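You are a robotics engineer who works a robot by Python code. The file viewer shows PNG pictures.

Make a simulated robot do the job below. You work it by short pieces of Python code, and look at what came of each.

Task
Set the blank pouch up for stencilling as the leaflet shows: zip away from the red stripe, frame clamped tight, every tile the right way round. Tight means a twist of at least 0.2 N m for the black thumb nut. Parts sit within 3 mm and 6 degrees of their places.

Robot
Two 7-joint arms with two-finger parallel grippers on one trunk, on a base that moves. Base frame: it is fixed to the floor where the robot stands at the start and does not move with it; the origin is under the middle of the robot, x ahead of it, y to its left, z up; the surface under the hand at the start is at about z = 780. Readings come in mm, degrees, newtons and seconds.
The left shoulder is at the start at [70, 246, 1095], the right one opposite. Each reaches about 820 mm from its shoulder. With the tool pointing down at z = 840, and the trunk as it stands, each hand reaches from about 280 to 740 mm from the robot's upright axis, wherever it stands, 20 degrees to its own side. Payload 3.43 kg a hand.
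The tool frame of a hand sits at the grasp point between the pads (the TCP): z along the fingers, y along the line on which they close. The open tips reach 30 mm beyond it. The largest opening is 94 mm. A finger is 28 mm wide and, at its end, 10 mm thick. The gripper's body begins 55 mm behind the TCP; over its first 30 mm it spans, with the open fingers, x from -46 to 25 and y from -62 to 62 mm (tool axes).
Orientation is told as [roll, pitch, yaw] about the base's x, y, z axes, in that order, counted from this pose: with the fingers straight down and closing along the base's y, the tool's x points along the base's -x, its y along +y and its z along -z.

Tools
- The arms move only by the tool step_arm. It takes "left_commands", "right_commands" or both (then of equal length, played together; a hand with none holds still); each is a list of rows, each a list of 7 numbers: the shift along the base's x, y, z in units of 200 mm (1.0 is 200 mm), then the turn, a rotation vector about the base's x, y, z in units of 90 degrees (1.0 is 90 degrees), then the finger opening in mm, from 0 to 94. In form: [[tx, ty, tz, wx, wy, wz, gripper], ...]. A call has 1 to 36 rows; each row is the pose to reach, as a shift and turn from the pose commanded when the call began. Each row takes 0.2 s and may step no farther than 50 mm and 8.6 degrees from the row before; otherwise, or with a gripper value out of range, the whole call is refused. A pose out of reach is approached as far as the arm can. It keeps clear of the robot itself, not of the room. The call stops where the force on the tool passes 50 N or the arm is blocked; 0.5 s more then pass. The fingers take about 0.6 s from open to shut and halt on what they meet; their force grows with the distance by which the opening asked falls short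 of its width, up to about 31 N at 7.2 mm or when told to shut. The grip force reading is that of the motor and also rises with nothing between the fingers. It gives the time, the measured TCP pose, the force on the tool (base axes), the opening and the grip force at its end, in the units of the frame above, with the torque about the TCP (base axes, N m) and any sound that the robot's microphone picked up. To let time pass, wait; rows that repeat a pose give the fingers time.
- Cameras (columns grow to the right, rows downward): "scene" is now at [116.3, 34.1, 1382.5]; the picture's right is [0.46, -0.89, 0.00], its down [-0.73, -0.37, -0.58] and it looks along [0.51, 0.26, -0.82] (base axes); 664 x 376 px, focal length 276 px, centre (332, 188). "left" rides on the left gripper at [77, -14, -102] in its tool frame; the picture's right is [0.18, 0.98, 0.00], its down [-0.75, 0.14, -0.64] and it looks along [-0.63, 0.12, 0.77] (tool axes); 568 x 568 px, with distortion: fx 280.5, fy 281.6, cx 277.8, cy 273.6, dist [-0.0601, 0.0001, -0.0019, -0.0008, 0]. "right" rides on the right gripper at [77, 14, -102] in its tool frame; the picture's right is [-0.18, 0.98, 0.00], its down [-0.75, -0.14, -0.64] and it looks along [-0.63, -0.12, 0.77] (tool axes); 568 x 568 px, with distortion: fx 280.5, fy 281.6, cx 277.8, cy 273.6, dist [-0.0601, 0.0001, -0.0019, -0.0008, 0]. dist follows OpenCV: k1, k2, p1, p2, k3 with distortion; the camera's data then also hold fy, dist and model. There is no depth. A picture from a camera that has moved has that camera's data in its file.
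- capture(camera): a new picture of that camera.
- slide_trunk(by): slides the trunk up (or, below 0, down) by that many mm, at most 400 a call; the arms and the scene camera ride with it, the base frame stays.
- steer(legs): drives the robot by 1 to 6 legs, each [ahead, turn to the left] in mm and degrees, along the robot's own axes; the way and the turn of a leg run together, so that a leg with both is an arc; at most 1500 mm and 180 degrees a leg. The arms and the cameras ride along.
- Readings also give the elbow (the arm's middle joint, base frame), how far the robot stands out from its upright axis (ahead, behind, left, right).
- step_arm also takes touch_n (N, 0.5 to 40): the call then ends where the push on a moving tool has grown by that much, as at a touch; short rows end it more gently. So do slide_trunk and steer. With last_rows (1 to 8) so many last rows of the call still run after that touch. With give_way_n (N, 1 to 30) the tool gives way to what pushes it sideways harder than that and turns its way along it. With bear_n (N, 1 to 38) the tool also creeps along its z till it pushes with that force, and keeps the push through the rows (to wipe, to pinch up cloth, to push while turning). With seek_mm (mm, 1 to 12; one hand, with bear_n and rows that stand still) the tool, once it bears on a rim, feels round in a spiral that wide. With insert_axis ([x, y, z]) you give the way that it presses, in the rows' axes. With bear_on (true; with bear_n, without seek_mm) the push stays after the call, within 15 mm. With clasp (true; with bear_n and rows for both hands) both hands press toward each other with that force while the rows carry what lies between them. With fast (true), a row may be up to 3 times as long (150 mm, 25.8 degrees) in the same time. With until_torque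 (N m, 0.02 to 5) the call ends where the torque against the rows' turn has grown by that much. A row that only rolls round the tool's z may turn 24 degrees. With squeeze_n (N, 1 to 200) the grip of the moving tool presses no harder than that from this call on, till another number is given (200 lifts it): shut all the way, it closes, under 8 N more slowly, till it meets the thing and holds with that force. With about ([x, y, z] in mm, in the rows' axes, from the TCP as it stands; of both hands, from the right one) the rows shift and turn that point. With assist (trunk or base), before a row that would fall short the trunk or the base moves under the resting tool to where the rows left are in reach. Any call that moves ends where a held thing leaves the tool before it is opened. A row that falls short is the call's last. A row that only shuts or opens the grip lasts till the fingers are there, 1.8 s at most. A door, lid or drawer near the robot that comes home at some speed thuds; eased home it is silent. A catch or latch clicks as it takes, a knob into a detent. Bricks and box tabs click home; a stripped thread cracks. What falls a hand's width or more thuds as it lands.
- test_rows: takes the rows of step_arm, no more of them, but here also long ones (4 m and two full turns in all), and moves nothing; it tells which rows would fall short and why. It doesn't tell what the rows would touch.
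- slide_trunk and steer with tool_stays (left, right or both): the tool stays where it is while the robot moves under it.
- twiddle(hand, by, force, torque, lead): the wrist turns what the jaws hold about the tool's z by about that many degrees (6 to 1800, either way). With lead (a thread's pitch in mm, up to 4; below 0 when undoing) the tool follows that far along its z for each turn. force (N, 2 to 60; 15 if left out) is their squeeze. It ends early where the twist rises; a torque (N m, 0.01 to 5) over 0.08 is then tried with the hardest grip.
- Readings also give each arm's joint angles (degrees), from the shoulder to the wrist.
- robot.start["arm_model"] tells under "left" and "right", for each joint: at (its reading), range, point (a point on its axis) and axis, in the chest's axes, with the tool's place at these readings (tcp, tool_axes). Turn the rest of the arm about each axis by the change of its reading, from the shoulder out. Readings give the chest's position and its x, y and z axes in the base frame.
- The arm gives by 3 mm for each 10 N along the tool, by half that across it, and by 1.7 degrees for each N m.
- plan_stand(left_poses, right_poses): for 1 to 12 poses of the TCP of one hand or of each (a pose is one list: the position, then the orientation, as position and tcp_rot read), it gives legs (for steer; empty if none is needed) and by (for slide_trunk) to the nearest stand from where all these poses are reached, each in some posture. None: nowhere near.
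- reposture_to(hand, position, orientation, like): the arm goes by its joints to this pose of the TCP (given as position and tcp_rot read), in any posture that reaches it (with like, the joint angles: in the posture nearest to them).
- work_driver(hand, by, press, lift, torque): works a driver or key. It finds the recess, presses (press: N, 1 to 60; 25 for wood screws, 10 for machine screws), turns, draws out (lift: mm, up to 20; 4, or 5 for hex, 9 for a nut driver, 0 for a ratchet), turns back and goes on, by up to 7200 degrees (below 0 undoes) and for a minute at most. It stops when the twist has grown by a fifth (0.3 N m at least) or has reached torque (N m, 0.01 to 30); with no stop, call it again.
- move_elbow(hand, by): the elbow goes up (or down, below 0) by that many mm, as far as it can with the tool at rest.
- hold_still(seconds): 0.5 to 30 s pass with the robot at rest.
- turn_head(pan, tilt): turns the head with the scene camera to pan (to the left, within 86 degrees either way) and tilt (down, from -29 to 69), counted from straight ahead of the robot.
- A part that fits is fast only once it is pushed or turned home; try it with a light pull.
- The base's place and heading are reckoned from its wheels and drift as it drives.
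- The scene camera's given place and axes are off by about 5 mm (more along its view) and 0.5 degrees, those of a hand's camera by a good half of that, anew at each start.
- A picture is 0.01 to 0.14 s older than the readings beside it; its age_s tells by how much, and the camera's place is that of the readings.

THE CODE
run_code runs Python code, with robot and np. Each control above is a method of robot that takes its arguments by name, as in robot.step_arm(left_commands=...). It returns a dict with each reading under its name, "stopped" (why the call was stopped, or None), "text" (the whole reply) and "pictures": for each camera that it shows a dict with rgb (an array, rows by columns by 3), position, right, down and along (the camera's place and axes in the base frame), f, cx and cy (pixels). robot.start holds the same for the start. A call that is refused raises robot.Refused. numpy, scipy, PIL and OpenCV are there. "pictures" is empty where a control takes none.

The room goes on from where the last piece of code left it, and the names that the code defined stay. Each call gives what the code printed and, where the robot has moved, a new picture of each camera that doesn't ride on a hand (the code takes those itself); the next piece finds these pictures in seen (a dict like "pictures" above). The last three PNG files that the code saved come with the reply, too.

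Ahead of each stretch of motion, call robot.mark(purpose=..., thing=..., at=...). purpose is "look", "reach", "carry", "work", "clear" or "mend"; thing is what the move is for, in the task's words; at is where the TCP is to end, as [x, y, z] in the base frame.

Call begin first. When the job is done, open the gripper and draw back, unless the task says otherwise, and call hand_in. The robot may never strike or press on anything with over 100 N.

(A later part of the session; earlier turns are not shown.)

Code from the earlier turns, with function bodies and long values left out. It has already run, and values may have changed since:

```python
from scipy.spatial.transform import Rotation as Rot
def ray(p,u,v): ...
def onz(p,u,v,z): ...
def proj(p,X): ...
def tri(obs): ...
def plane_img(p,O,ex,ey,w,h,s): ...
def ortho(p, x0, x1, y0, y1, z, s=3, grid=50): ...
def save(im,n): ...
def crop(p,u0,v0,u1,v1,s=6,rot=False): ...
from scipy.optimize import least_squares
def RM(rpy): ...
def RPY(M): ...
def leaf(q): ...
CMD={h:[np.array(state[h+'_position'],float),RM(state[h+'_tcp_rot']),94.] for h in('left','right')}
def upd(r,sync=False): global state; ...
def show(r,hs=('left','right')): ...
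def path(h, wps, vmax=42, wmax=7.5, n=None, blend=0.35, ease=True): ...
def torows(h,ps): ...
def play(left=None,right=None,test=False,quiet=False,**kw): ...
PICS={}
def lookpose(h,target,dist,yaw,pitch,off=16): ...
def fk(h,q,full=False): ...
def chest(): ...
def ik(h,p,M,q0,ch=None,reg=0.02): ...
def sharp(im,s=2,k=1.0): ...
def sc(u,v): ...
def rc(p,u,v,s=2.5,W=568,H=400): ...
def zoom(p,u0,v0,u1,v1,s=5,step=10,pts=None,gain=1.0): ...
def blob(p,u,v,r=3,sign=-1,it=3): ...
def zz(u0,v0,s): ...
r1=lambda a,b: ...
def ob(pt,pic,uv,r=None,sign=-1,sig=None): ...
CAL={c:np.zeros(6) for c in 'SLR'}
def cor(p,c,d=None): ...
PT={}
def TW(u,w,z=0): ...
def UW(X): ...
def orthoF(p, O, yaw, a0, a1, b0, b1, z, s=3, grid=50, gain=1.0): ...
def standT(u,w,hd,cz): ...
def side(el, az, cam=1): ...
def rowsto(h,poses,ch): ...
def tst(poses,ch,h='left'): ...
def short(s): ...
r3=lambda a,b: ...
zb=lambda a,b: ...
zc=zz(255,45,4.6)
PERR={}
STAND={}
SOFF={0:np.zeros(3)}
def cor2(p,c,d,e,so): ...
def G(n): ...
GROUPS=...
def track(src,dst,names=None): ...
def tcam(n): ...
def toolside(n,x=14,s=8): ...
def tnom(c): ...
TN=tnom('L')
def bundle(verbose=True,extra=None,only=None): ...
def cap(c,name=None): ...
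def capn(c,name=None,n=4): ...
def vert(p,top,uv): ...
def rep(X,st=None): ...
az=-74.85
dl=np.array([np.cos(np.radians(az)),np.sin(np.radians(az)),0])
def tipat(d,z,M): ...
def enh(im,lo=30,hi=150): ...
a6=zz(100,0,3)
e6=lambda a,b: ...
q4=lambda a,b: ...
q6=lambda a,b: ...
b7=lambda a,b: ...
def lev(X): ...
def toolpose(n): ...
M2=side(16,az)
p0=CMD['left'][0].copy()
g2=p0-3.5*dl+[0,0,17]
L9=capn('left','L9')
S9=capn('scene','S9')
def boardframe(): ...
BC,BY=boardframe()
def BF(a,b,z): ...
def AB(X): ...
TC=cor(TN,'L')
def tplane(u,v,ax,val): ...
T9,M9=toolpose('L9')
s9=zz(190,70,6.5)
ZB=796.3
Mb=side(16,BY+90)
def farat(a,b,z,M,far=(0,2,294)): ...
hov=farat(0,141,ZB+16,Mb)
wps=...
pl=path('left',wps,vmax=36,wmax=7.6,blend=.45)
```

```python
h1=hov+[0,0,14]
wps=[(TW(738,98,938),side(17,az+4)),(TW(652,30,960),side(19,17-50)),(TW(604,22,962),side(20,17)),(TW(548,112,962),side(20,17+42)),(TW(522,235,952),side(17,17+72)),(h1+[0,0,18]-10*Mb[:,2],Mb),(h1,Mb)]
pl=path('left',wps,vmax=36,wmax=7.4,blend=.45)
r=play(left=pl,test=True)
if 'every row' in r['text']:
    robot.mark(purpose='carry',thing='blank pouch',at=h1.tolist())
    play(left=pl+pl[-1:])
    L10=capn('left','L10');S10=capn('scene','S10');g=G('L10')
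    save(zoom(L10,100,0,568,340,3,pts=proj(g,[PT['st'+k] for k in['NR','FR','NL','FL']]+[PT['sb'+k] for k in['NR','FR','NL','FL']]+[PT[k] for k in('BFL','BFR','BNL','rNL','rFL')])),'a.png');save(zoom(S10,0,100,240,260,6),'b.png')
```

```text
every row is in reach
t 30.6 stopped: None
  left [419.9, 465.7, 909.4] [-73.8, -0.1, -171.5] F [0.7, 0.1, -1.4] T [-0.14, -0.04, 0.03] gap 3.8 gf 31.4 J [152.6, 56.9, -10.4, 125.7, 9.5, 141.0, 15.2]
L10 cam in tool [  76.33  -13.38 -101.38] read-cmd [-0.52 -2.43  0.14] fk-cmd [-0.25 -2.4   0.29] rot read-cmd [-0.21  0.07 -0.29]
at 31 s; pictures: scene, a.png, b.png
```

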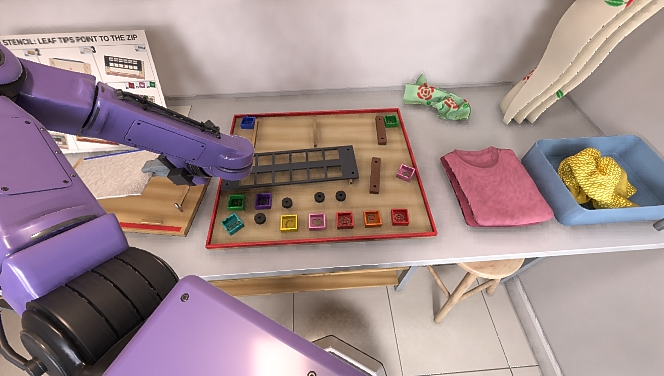

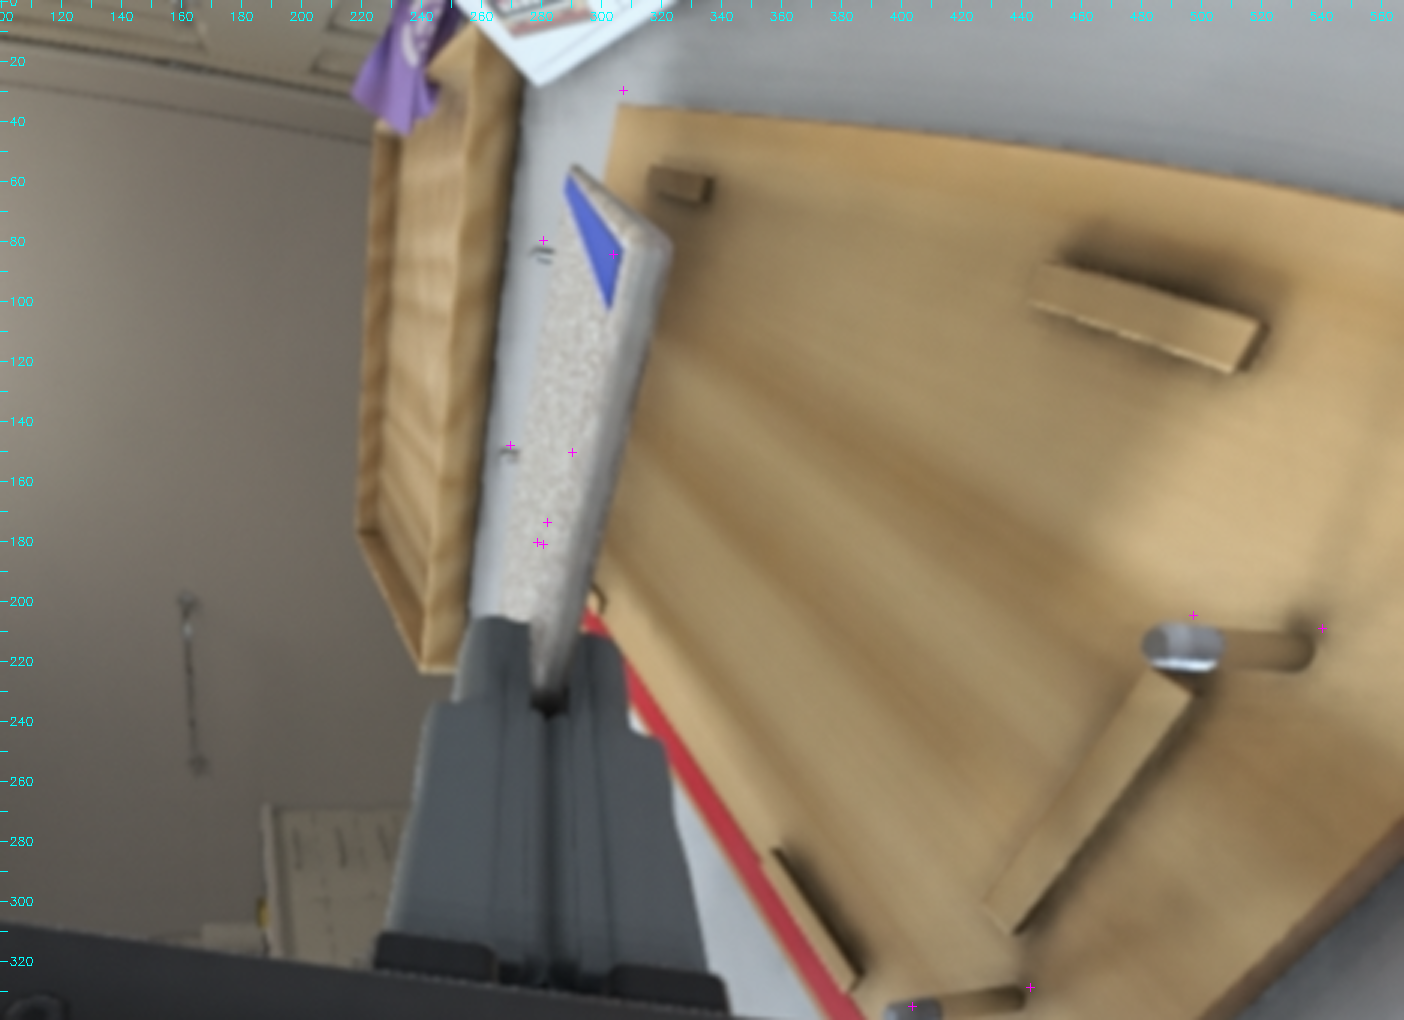

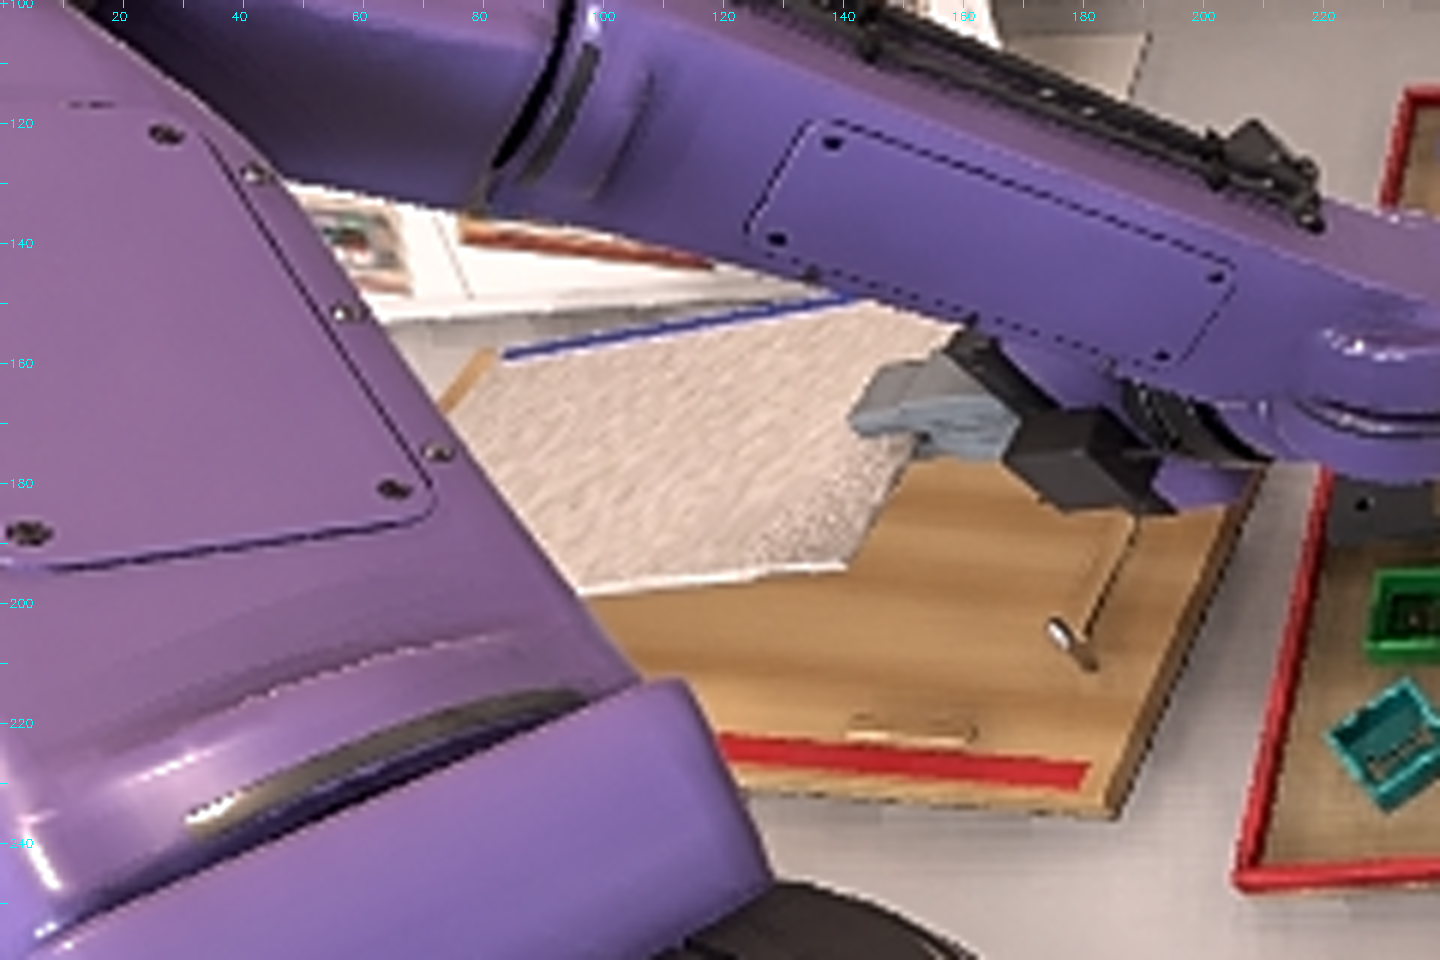

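```python
save(np.hstack([zoom(L10,430,70,568,260,5.2,gain=1.2),zoom(L10,340,260,478,360,5.2,gain=1.2).repeat(1,0)[:520].copy() if False else np.pad(zoom(L10,340,250,478,350,5.2,gain=1.2),((0,468),(0,0),(0,0)))]),'a.png')
save(zoom(L10,255,20,355,165,7.5,gain=1.2),'b.png')
save(np.hstack([zoom(PICS['L4'],30,50,170,230,5),zoom(PICS['L0'],262,65,402,215,5).repeat(1,0) if False else np.pad(zoom(PICS['L0'],262,65,402,215,5),((0,150),(0,0),(0,0)))]),'c.png')
```

```text
at 31 s; pictures: a.png, b.png, c.png
```

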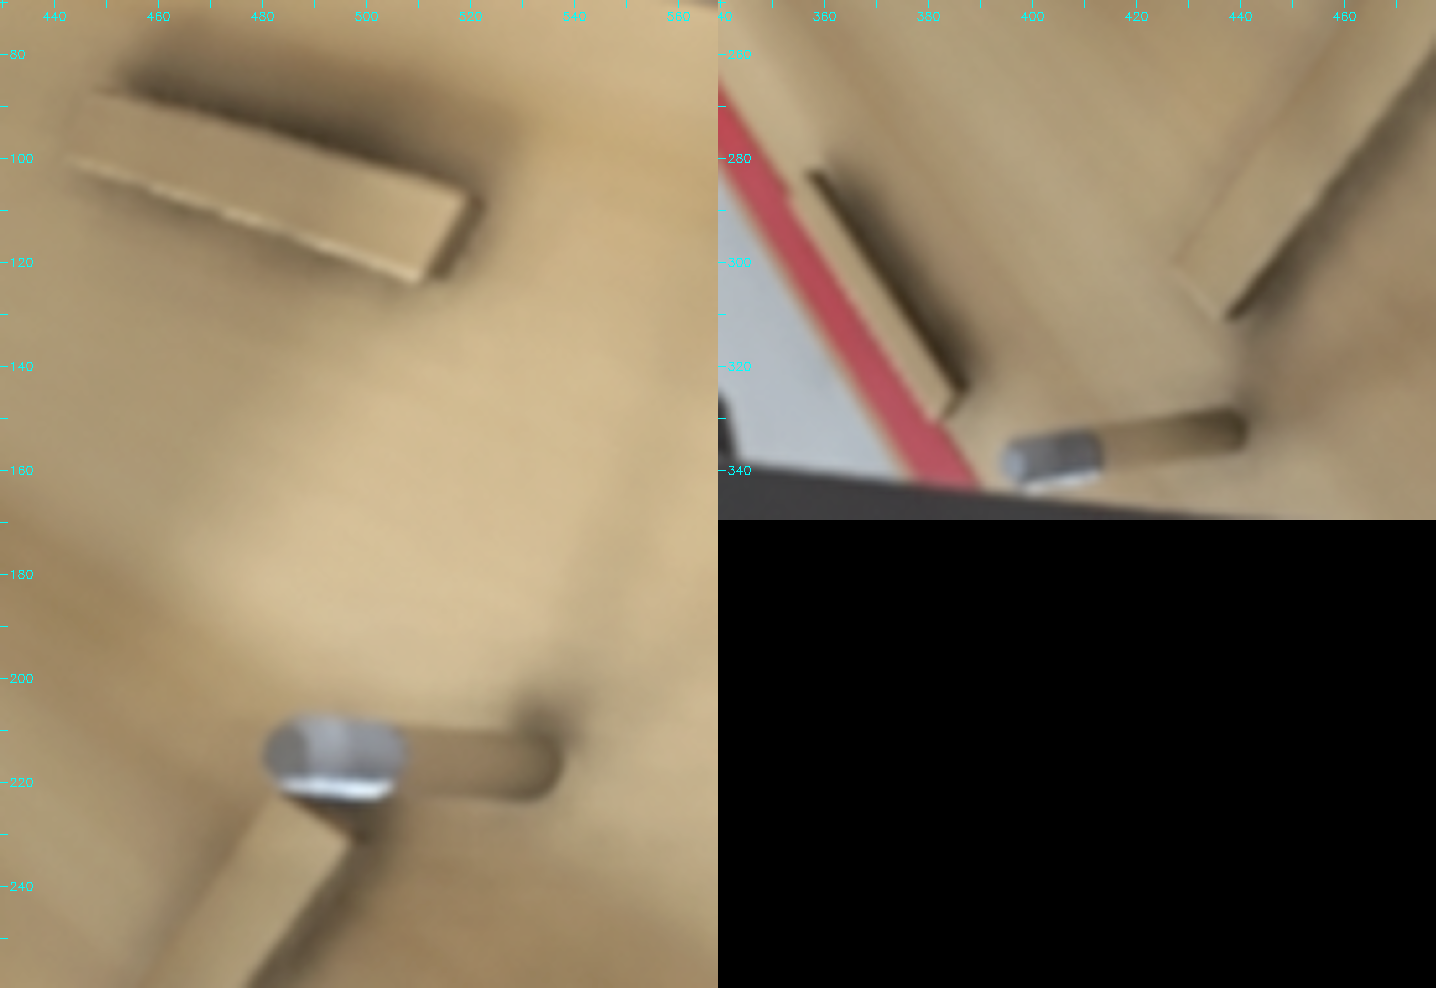

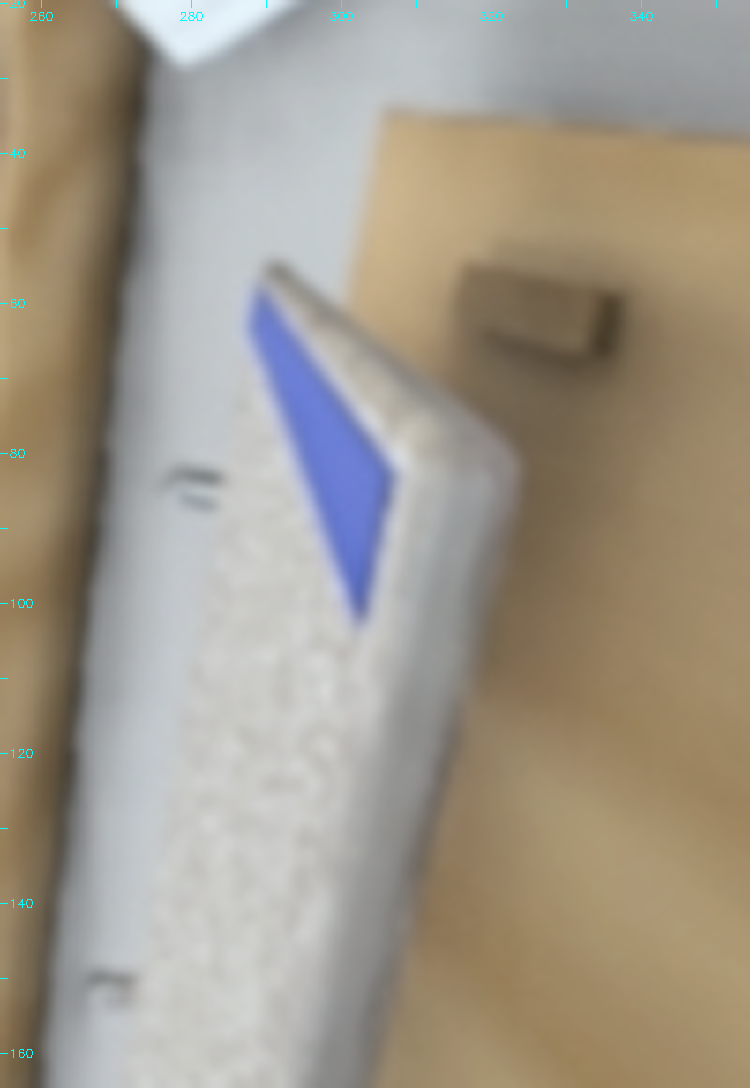

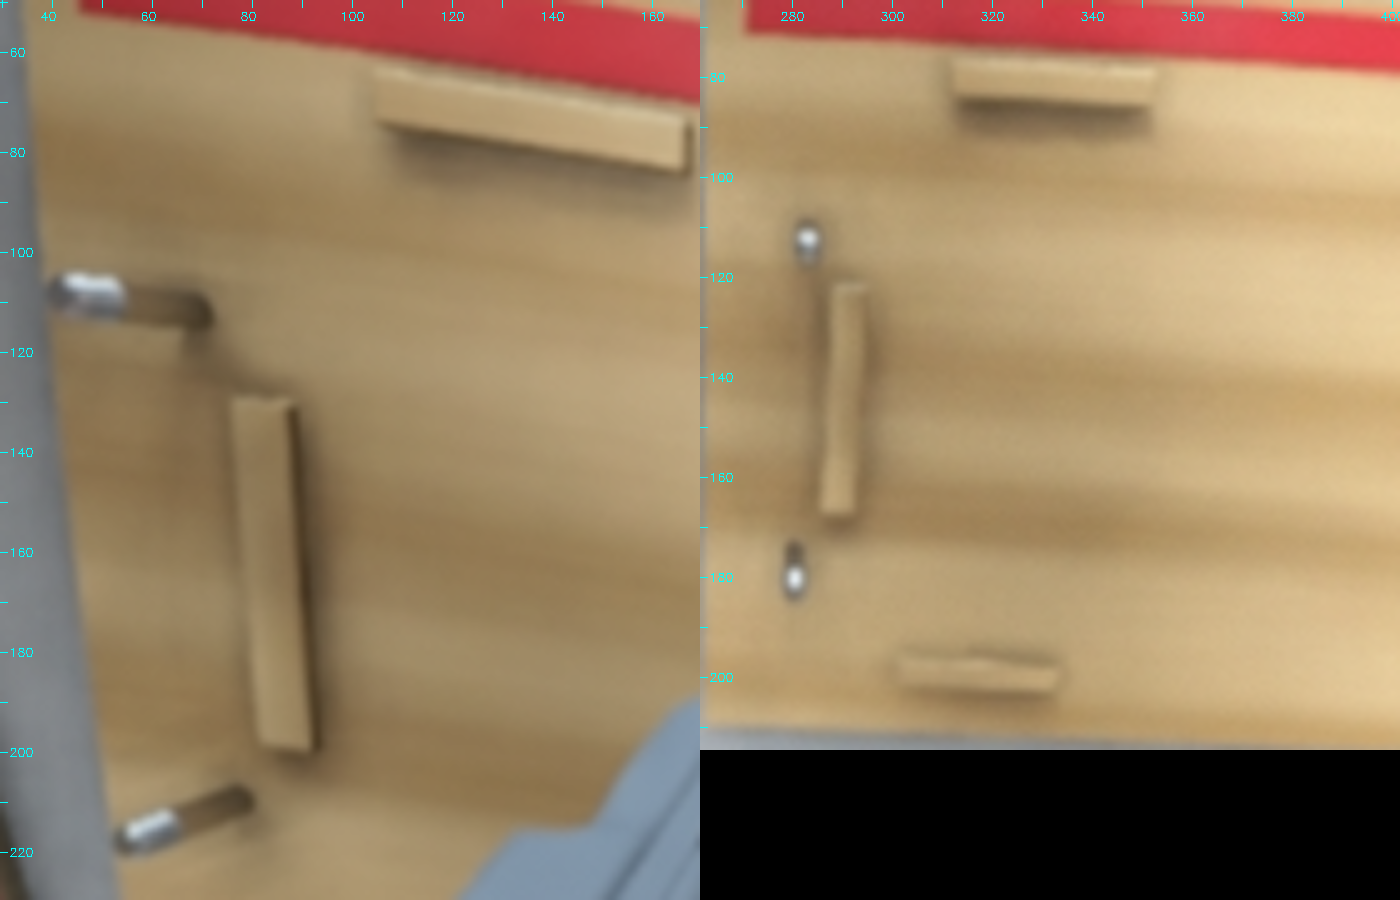

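```python
A1=zz(430,70,5.2);A2=lambda a,b:zz(340,250,5.2)(a-718,b);B1=zz(255,20,7.5);C4=zz(30,50,5);C0=lambda a,b:zz(262,65,5)(a-700,b)
ob('sbFR','L10',A1(533,766),sig=1);ob('sbNR','L10',A2(1230,428),sig=.8)
ob('ttFR','L10',A1(286,749),sig=.6);ob('ttNR','L10',A2(1013,462),sig=.6);ob('ttFR','L4',C4(123,841),sig=.6);ob('ttNR','L4',C4(57,292),sig=.6)
ob('ttFL','L10',B1(172,484),sig=1);ob('ttNL','L10',B1(96,984),sig=1);ob('ttFL','L0',zc(1152,691),sig=.8);ob('ttNL','L0',zc(1297,412),sig=.8)
ob('BFL','L10',B1(383,106),sig=.6)
ob('g1','L10',A1(352,842),sig=.7);ob('g1','L4',C4(259,746),sig=.7);ob('g1','L0',C0(820,513),sig=.7)     # right guide, far outer corner
ob('g2','L10',A2(1224,320),sig=.7);ob('g2','L4',C4(230,396),sig=.7);ob('g2','L0',C0(833,283),sig=.7)   # near outer
ob('g3','L10',A2(1172,268),sig=1);ob('g3','L4',C4(289,399),sig=.7);ob('g3','L0',C0(866,284),sig=.7)     # near inner
ob('g4','L10',A1(418,284),sig=.7);ob('g4','L0',C0(899,655),sig=1);ob('g5','L10',A1(469,191),sig=.7);ob('g5','L0',C0(897,686),sig=1)
ob('g6','L10',A2(953,393),sig=.8);ob('g6','L4',C4(376,120),sig=.8);ob('g6','L0',C0(955,98),sig=.7)
ob('g7','L10',A2(806,172),sig=.8);ob('g7','L4',C4(682,172),sig=.7);ob('g7','L0',C0(1150,106),sig=.7)
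GROUPS+=[['g1','g2','g3','g4','g5','g6','g7'],['ttFR','ttNR','ttFL','ttNL']]
_lev2=lev
def lev(X):
    o=_lev2(X)
    for k in('NR','FR','NL','FL'): o+=list((X['tt'+k]-X['st'+k])[:2]/.2)
    return o
bundle(only=['L10','L4'])
BC,BY=boardframe();print(BC,BY);print([(k,AB(PT[k])) for k in PT if k[0]=='g' or k[:2]=='tt']);TC=cor(TN,'L');print(TC['position'])
T,M=toolpose('L10');print('tool by picture',T,RPY(M),'read',L10['tcp'],RPY(L10['R']),'cmd',CMD['left'][0])
```

```text
{'S': array([ 1.83, -1.52, -0.58, -0.29,  0.3 ,  0.34]), 'L': array([ 0.89, -0.94,  2.  , -0.05, -0.39, -0.53]), 'R': array([ 0.77,  2.05,  6.61,  0.08, -0.04, -0.1 ])} rms 0.6570293428484255 {0: array([0., 0., 0.]), 1: array([-0.92, -0.53, -0.04])} fing [[-0.6, 1.4], [0.1, 1.4], [-1.9, 1.6], [0.8, 2.1]]
fFL [563.96 384.66 805.76] {'L4': [-0.1, 0.3]}
BNR [328.42 403.84 796.93] {'L4': [0.2, -0.8]}
BFR [524.17 434.71 797.37] {'L4': [0.5, 0.1]}
BNL [270.65 777.51 797.3 ] {'L4': [0.4, -0.1]}
BFL [465.99 809.63 797.32] {'L10': [0.1, 0.2]}
rNR [330.41 414.56 797.33] {'L4': [-0.2, -0.2]}
rFR [341.57 416.32 797.34] {'L4': [-0.0, 0.1]}
rNL [275.04 768.64 797.36] {'L4': [-0.1, 0.1]}
rFL [286.59 770.83 797.33] {'L4': [-0.1, 0.2]}
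sbNR [380.47 439.15 797.32] {'L10': [-0.2, 0.4], 'L4': [0.0, -0.1]}
sbFR [463.33 452.01 797.46] {'L10': [-0.2, -0.3], 'L4': [-0.1, 0.1]}
sbNL [330.39 760.96 797.39] {'L4': [-0.2, -0.3]}
stNR [380.24 439.08 829.15] {'L4': [0.3, -0.1]}
stFR [463.19 452.04 829.06] {'L4': [-0.1, -0.2]}
stNL [330.16 760.89 829.01] {'L4': [-0.1, 0.3]}
La [592.98 383.2  802.93] {'L4': [-0.6, -0.1]}
Lb [626.82 367.57 802.98] {'L4': [-0.1, 0.4]}
Lc [642.72 401.46 802.93] {'L4': [0.9, 1.2]}
Ld [608.11 416.79 802.93] {'L4': [0.4, -0.2]}
Lab [593.   383.25 788.18] {'L4': [-0.4, 0.2]}
ttFR [463.02 452.02 831.08] {'L10': [0.3, -0.3], 'L4': [0.1, 0.4]}
ttNR [380.27 439.14 830.98] {'L10': [-0.1, 0.5], 'L4': [0.0, 0.2]}
ttFL [413.11 773.79 831.01] {'L10': [0.2, -0.4]}
ttNL [330.15 760.89 831.  ] {'L10': [-0.4, 0.4]}
g1 [449.6  457.22 801.27] {'L10': [0.4, -0.4], 'L4': [0.0, -0.9]}
g2 [391.64 448.21 801.14] {'L10': [-0.2, 0.1], 'L4': [-0.0, -0.1]}
g3 [389.46 457.58 801.12] {'L10': [-0.2, -0.2], 'L4': [-0.7, 0.0]}
g4 [488.58 489.52 801.18] {'L10': [-0.0, 0.1]}
g5 [496.55 490.96 801.2 ] {'L10': [0.0, -0.1]}
g6 [343.87 467.57 801.2 ] {'L10': [-0.1, -0.8], 'L4': [-0.1, 0.2]}
g7 [336.52 515.71 801.17] {'L10': [0.0, -0.4], 'L4': [-0.2, -0.1]}
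{'L10': array([ 0.28, -0.97, -0.66,  0.07,  0.05, -0.02]), 'L4': array([ 0.49,  0.05, -1.05,  0.04, -0.07, -0.02])}
[396.68 606.45 829.06] 8.843979466632476
[('ttFR', array([  41.8 , -162.79,  831.08])), ('ttNR', array([ -41.94, -162.8 ,  830.98])), ('ttFL', array([ 41.96, 162.82, 831.01])), ('ttNL', array([-42.  , 162.83, 831.  ])), ('g1', array([  29.34, -155.59,  801.27])), ('g2', array([ -29.32, -155.59,  801.14])), ('g3', array([ -30.02, -145.99,  801.12])), ('g4', array([  72.83, -129.67,  801.18])), ('g5', array([  80.93, -129.47,  801.2 ])), ('g6', array([ -73.53, -129.11,  801.2 ])), ('g7', array([-73.39, -80.41, 801.17]))]
[ 78.04 -12.73 -97.82]
tool by picture [418.89 463.76 909.41] [ -73.9     0.01 -171.7 ] read [419.9 465.7 909.4] [ -73.8   -0.1 -171.5] cmd [420.42 468.13 909.26]
at 31 s; pictures: none, as the robot has not moved
```

```python
ZB=797.3
n_=tplane(*B1(520,452),2,8.5);f_=tplane(*B1(276,257),2,294.5);f2=tplane(*B1(262,264),2,294.5)
print('grip corner',n_,'far corner',f_,f2,'edge',tplane(*a6(548,716),0,13),'zip',tplane(*B1(398,478),2,13),tplane(*B1(260,283),2,290))
T,M=toolpose('L10')
for v in(n_,f_): print(AB(T+M@v))
print('tcp in board',AB(T))
# scene check of the stripe-side near corner
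g=G('S10');s10=zz(0,100,6)
for nm,q in(('stNR',(1055,626)),('rNR',(1080,790)),('rFR',(1091,763))): print(nm,proj(g,PT[nm]),s10(*q))
d=M.T@ray(g,*s10(846,563));o=M.T@(g['position']-T);v=o+d*(-2-o[1])/d[1];print('stripe-side corner in tool',v,AB(T+M@v))
```

```text
grip corner [71.98  2.24  8.5 ] far corner [ 73.07  -0.47 294.5 ] [ 71.8   -2.35 294.5 ] edge [13.    0.47  4.91] zip [69.67 -2.19 13.  ] [ 69.49  -2.27 290.  ]
[  72.05 -137.55  904.91]
[ 75.79 137.97 828.21]
tcp in board [   0.01 -144.41  909.41]
stNR [175.74 203.75] (175.41666666666666, 203.91666666666669)
rNR [179.67 230.84] (179.58333333333334, 231.25)
rFR [181.58 226.48] (181.41666666666666, 226.75)
stripe-side corner in tool [-69.27  -2.     4.82] [ -69.21 -138.56  909.98]
at 31 s; pictures: none, as the robot has not moved
```

```python
class Fix:
    # maps wanted true tool poses to commands, by the last picture's pose
    def __init__(s,T,M,h='left'): s.dp=CMD[h][0]-T;s.dR=CMD[h][1]@M.T
    def __call__(s,p,M): return np.asarray(p,float)+s.dp,s.dR@M
fx=Fix(T,M);print(fx.dp)
azb=BY+90+0.12
def edgepose(al,th,g,bfar=143.3,lift=0):
    Mx=side(th,azb);E=BF(-1.7,bfar-286*np.cos(np.radians(al)),ZB+lift+286*np.sin(np.radians(al)))
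    return fx(E-Mx@np.array([0,g/2,6.]),Mx)
p_,M_=edgepose(16,16,3.8,lift=0.5)
pl=path('left',[(p_+[0,0,8],M_),(p_,M_)],vmax=9)
for t in np.linspace(0,1,9)[1:]:
    s=t*t*(3-2*t)*.5+.5*t;g_=3.8+(32-3.8)*min(1,t*1.6)
    pl.append((*edgepose(16-(16-5.15)*s,16+26*s,g_),g_))
pl+=pl[-1:]
r=play(left=pl,test=True)
if 'every row' in r['text']:
    robot.mark(purpose='carry',thing='blank pouch',at=pl[-1][0].tolist())
    play(left=pl)
    L11=capn('left','L11');S11=capn('scene','S11');g=G('L11')
    C=[BF(a,b,ZB+4) for a in(-70.3,70.3) for b in(-143,143)]
    save(zoom(L11,100,0,568,340,3,pts=proj(g,C+[PT['tt'+k] for k in['NR','FR','NL','FL']])),'a.png');save(zoom(S11,0,100,240,260,6,pts=proj(G('S11'),C)),'b.png')
```

```text
[ 1.53  4.37 -0.15]
every row is in reach
t 33.7 stopped: None
  left [415.7, 476.4, 839.3] [-48.2, -0.1, -170.7] F [0.1, 0.5, -0.9] T [-0.01, -0.03, -0.01] gap 32.5 gf 0.2 J [169.4, 63.5, -27.2, 124.4, 33.0, 103.9, 31.3]
L11 cam in tool [  77.88  -13.22 -101.54] read-cmd [-1.62 -0.47  0.57] fk-cmd [-0.38 -0.99  0.  ] rot read-cmd [ 0.09  0.11 -0.16]
at 34 s; pictures: scene, a.png, b.png
```

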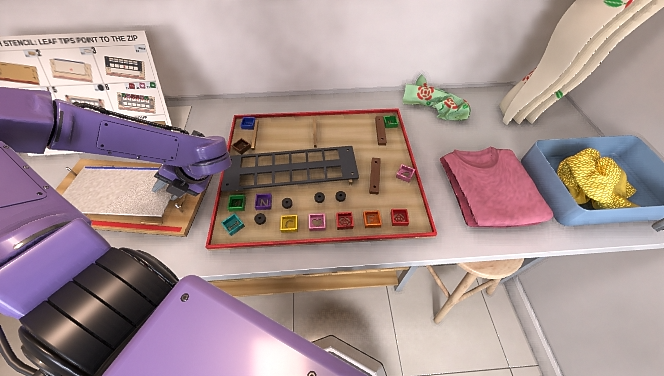

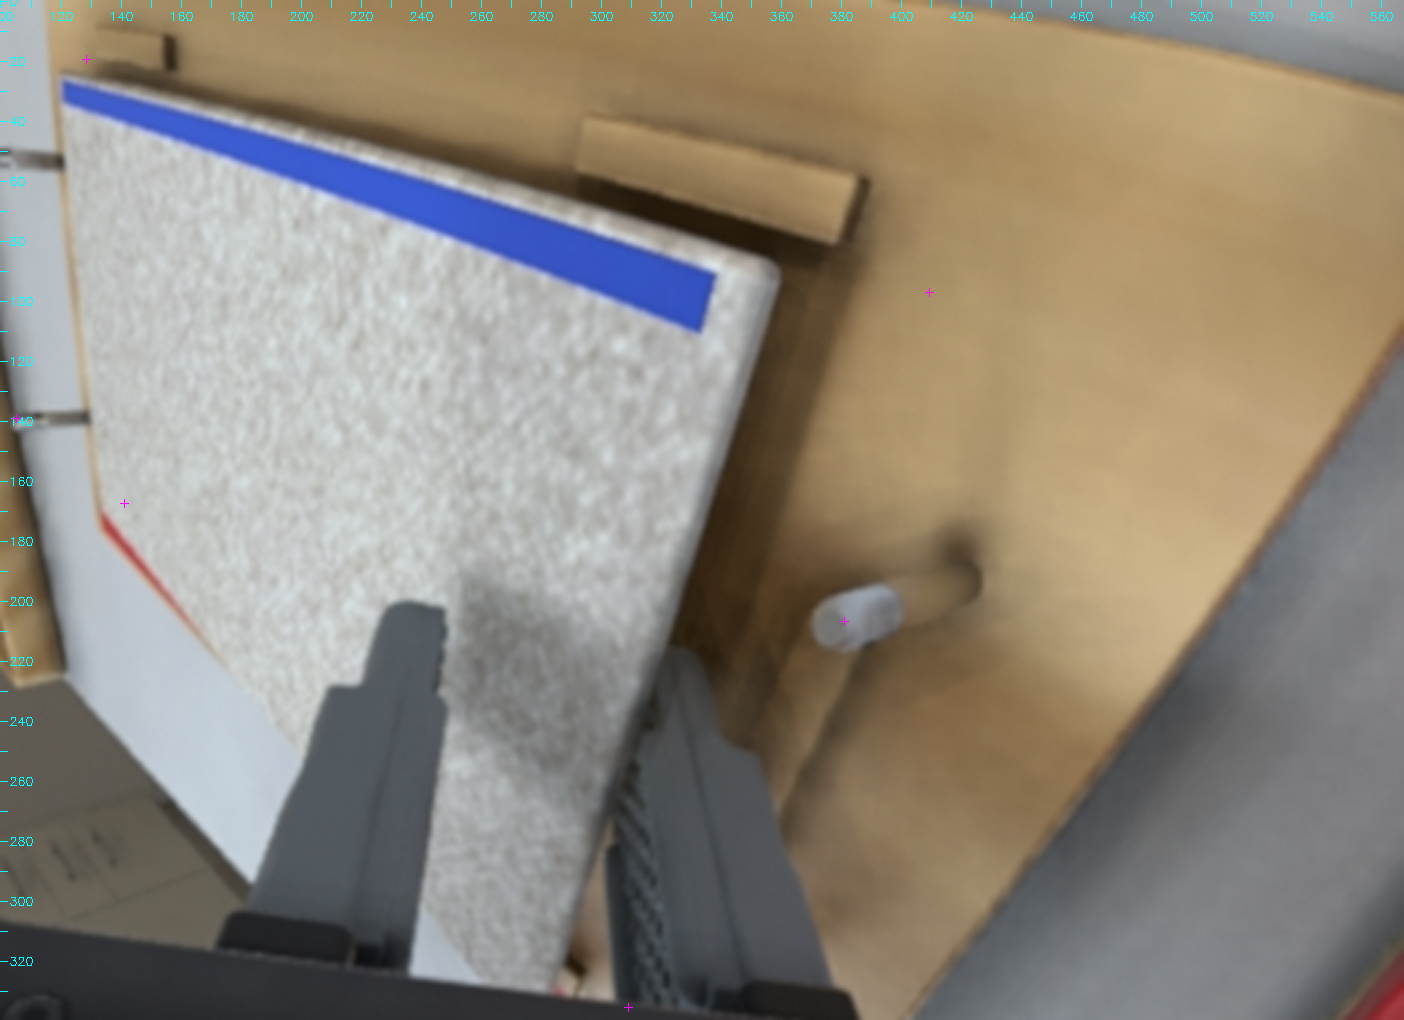

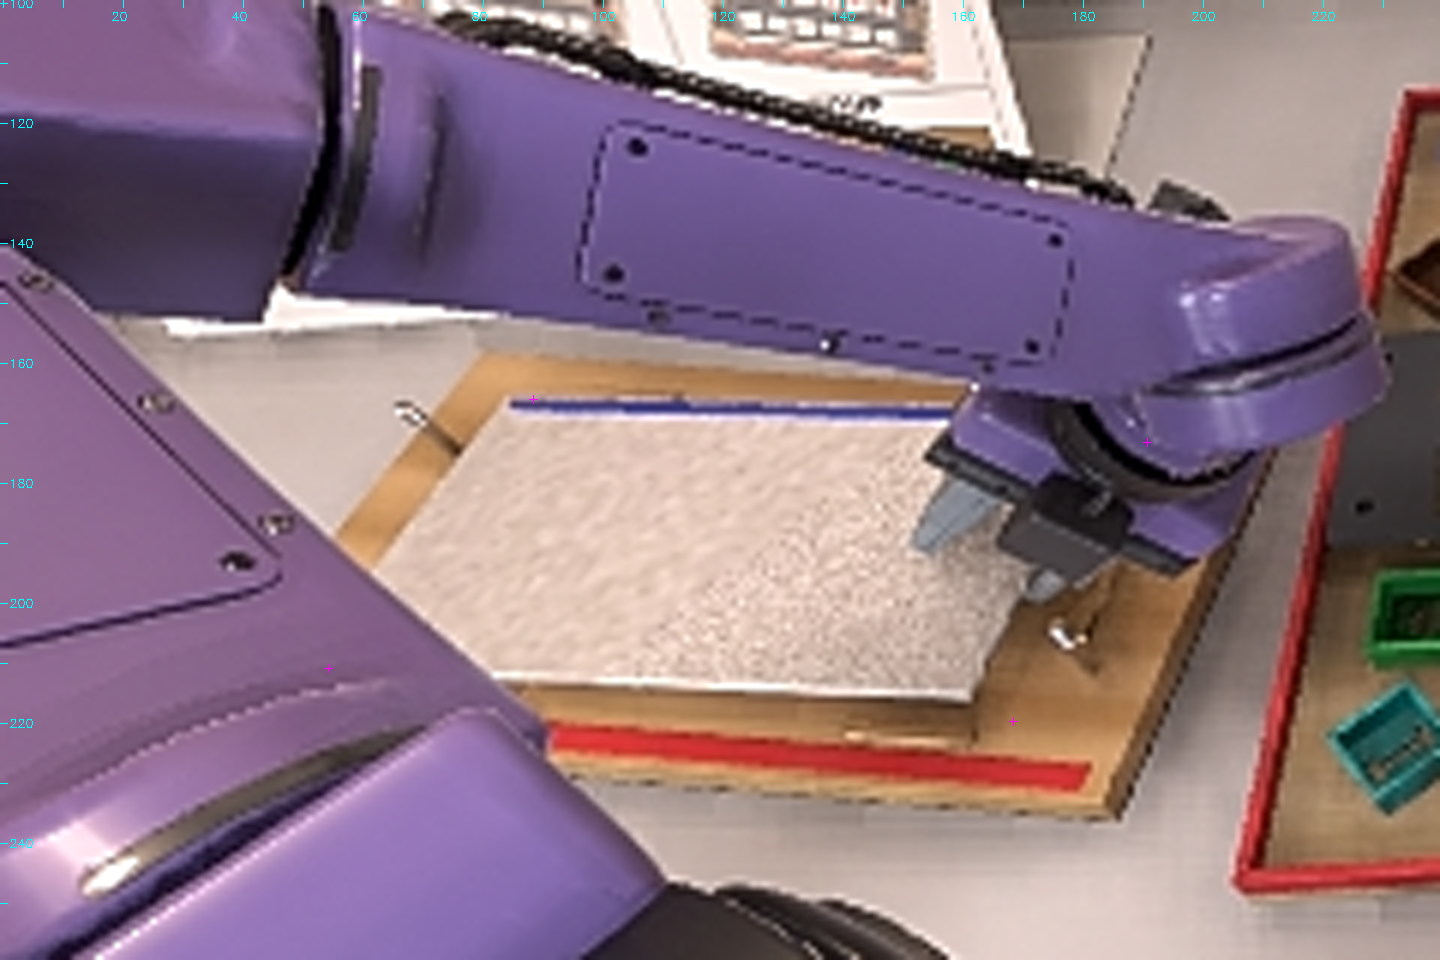

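```python
save(zoom(L11,90,0,190,190,5.5,gain=1.2),'a.png');save(zoom(L11,270,25,440,230,5.3,gain=1.2),'b.png');save(zoom(S11,50,150,190,235,10),'c.png')
```

```text
at 34 s; pictures: a.png, b.png, c.png
```

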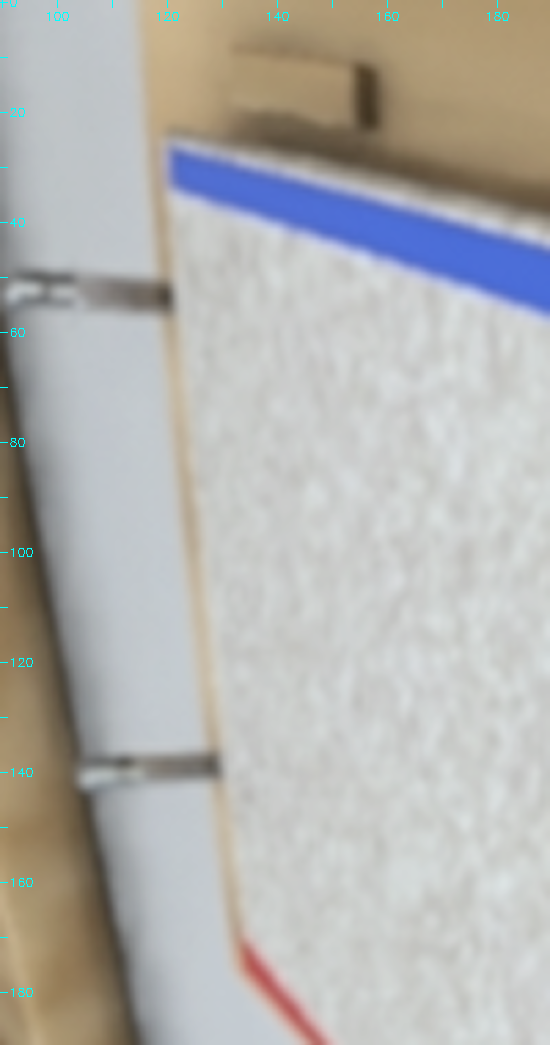

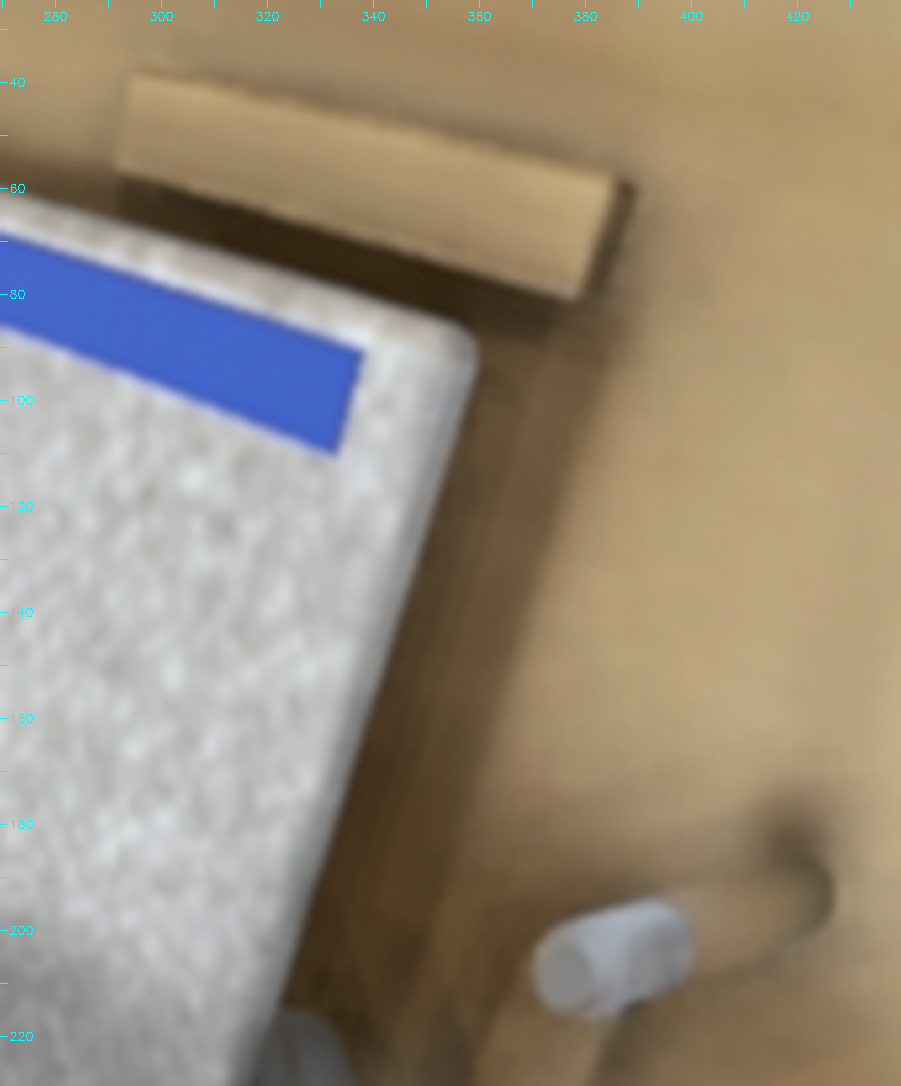

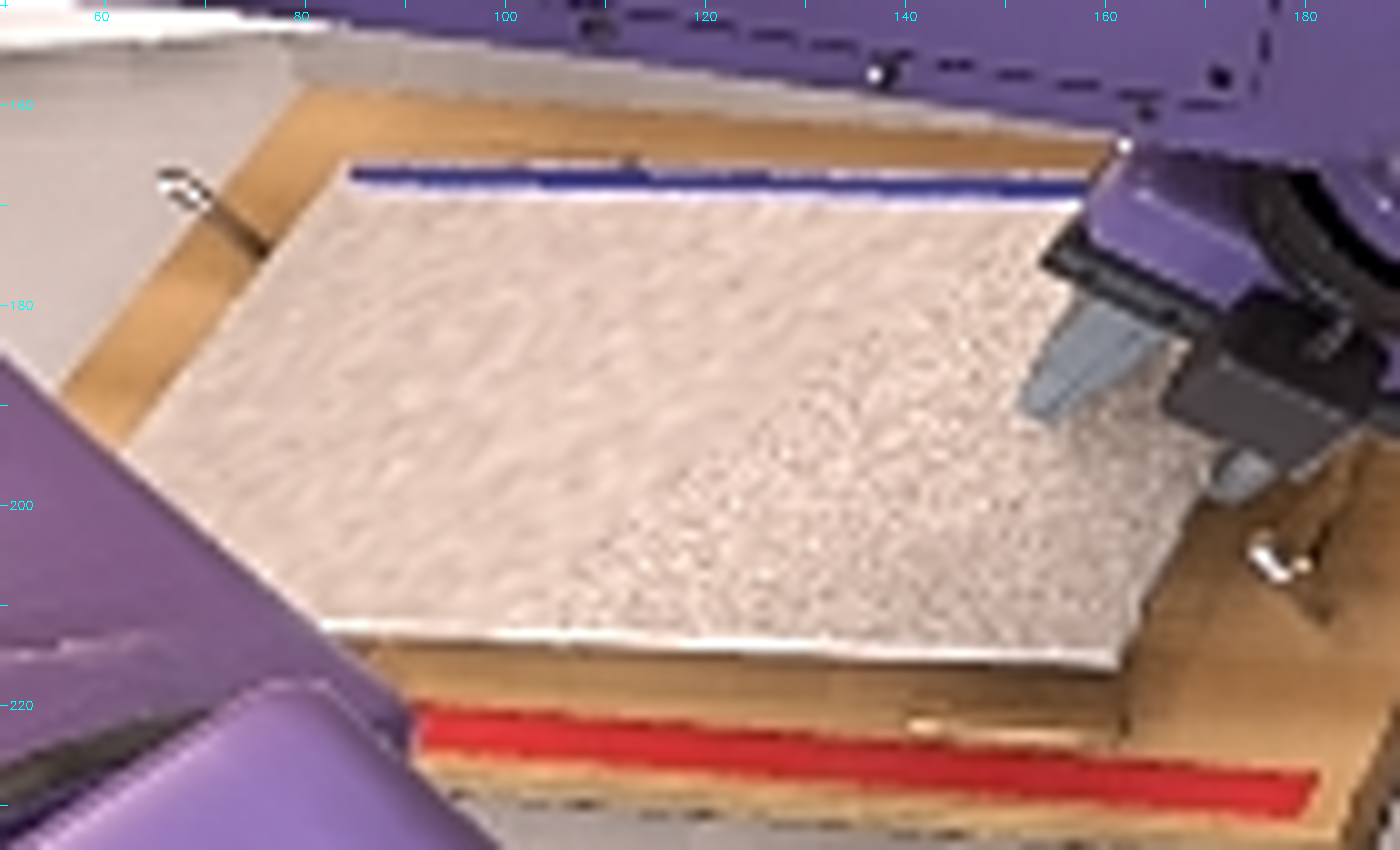

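```python
def pnp(n,obs,sp=1.2,sr=.2,quiet=False):
    # obs: list of (X, uv, sigma); refines PERR[n]
    X=np.array([o[0] for o in obs]);uv=np.array([o[1] for o in obs]);sg=np.array([o[2] for o in obs])[:,None]
    f=lambda e:np.r_[((proj(cor2(PICS[n],n[0],CAL[n[0]],e,SOFF[STAND.get(n,0)]),X)-uv)/sg).ravel(),e/[sp,sp,sp,sr,sr,sr]]
    s=least_squares(f,np.zeros(6),loss='soft_l1',f_scale=2);PERR[n]=s.x
    if not quiet: print(n,'perr',s.x,'res',(s.fun[:-6].reshape(-1,2)*sg).round(1).tolist())
D1=zz(90,0,5.5);D2=zz(270,25,5.3);D3=zz(50,150,10)
pnp('L11',[(PT['ttFR'],D2(566,974),.7),(PT['sbFR'],D2(797,898),1.5),(PT['g4'],D2(578,301),.7),(PT['g5'],D2(616,174),.7),(BF(73,-80,801.2),D2(113,168),1),(PT['ttFL'],D1(12,290),.8),(PT['ttNL'],D1(83,776),.8),(BF(73,80,801.2),D1(353,126),1),(BF(81,80,801.2),D1(354,63),1)])
pnp('S11',[(PT['rNR'],D3(1297,820),.5),(PT['rFR'],D3(1322,774),.5),(PT['BFL'],D3(305,85),.5),(PT['stFL'],D3(172,180),.7),(PT['stNR'],D3(1263,553),.7)])
ZA=(67.7,61.4);ZBb=138.4
def pouchfit(obs,x0):
    def W(x,v): return BF(0,0,0)+Rot.from_euler('z',BY,degrees=True).apply(Rot.from_euler('xyz',x[3:],degrees=True).apply(v)+x[:3])
    def f(x): return np.concatenate([(proj(G(k),W(x,v))-np.array(uv))/sg for k,v,uv,sg in obs])
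    s=least_squares(f,x0,loss='soft_l1');print('pouch',s.x,s.fun.round(1))
    print([AB(W(s.x,[a,b,-4])).round(1) for a in(-70.3,70.3) for b in(-143,143)]);return s.x
obs=[('L11',[ZA[0],-ZBb,0],D2(364,352),.5),('L11',[ZA[1],-ZBb,0],D2(338,457),.5),('L11',[ZA[0],ZBb,0],D1(168,143),.6),('L11',[ZA[1],ZBb,0],D1(169,187),.6),('L11',[-70.3,143,0],D1(243,936),1),
 ('S11',[64.5,ZBb,0],D3(348,174),.6),('S11',[-70.3,-143,0],D3(1119,660),.6)]
pouchfit(obs,[0,10,815,-5,0,0])
T,M=toolpose('L11');print(AB(T),RPY(M),[AB(T+M@np.array(v)) for v in([0,16.2,6],[0,16.2,30],[0,26.2,30],[0,-16.2,30])])
```

```text
L11 perr [ 1.31 -0.28 -0.48  0.13 -0.07  0.08] res [[0.2, 0.0], [1.0, -0.9], [-0.6, 0.5], [0.1, -0.3], [0.2, 0.1], [-0.5, -0.9], [-0.0, -0.2], [0.6, 1.0], [0.1, -0.0]]
S11 perr [ 0.46 -0.1  -0.03  0.09 -0.02 -0.05] res [[0.5, -0.0], [-0.0, 0.2], [-0.4, -0.0], [0.1, -0.1], [0.1, -0.4]]
pouch [ -0.59   7.12 815.64  -3.57  -0.43   0.42] [ 0.6 -0.3 -0.4  0.4 -0.6  0.1  0.3  0.3  0.7 -1.3 -0.3 -0.  -1.2 -0.8]
[array([ -69.9, -136.4,  820. ]), array([-71.8, 149.1, 802.2]), array([  70.7, -135.3,  821.1]), array([ 68.8, 150.1, 803.3])]
[  -1.59 -134.32  839.31] [ -48.28   -0.11 -170.84] [array([  -1.59, -140.62,  823.23]), array([  -1.72, -122.71,  807.25]), array([  -1.69, -129.36,  799.79]), array([  -1.79, -101.14,  831.44])]
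at 34 s; pictures: none, as the robot has not moved
```

```python
p0,M0=CMD['left'][0].copy(),CMD['left'][1].copy()
eb=BF(0,1,0)-BF(0,0,0);ea=BF(1,0,0)-BF(0,0,0)
p1=p0+M0[:,1]*5.8+[0,0,1.5]
pl=[(p0+(p1-p0)*t,M0,32-15*t) for t in(.25,.5,.75,1,1,1,1)]
p2=p1-7.5*eb
pl+=[(p1+(p2-p1)*t,M0,17) for t in(.3,.7,1,1)]
robot.mark(purpose='mend',thing='blank pouch',at=p2.tolist())
play(left=pl,squeeze_n=6)
L12=capn('left','L12');S12=capn('scene','S12')
save(zoom(L12,90,0,190,190,5.5,gain=1.2),'a.png');save(zoom(L12,230,25,440,260,4.5,gain=1.2),'b.png');save(zoom(S12,50,150,190,235,10),'c.png')
```

```text
t 36.3 stopped: None
  left [418.5, 463.1, 837.3] [-48.5, 0.0, -170.6] F [-0.3, -0.2, 0.3] T [0.09, 0.02, 0.03] gap 17.6 gf 3.8 J [158.8, 55.5, -20.5, 124.5, 42.3, 96.0, 39.3]
L12 cam in tool [  78.34  -14.19 -100.92] read-cmd [-0.61 -2.54  1.38] fk-cmd [-0.45 -1.68  0.7 ] rot read-cmd [ 0.4   0.06 -0.06]
at 36 s; pictures: scene, a.png, b.png, c.png
```

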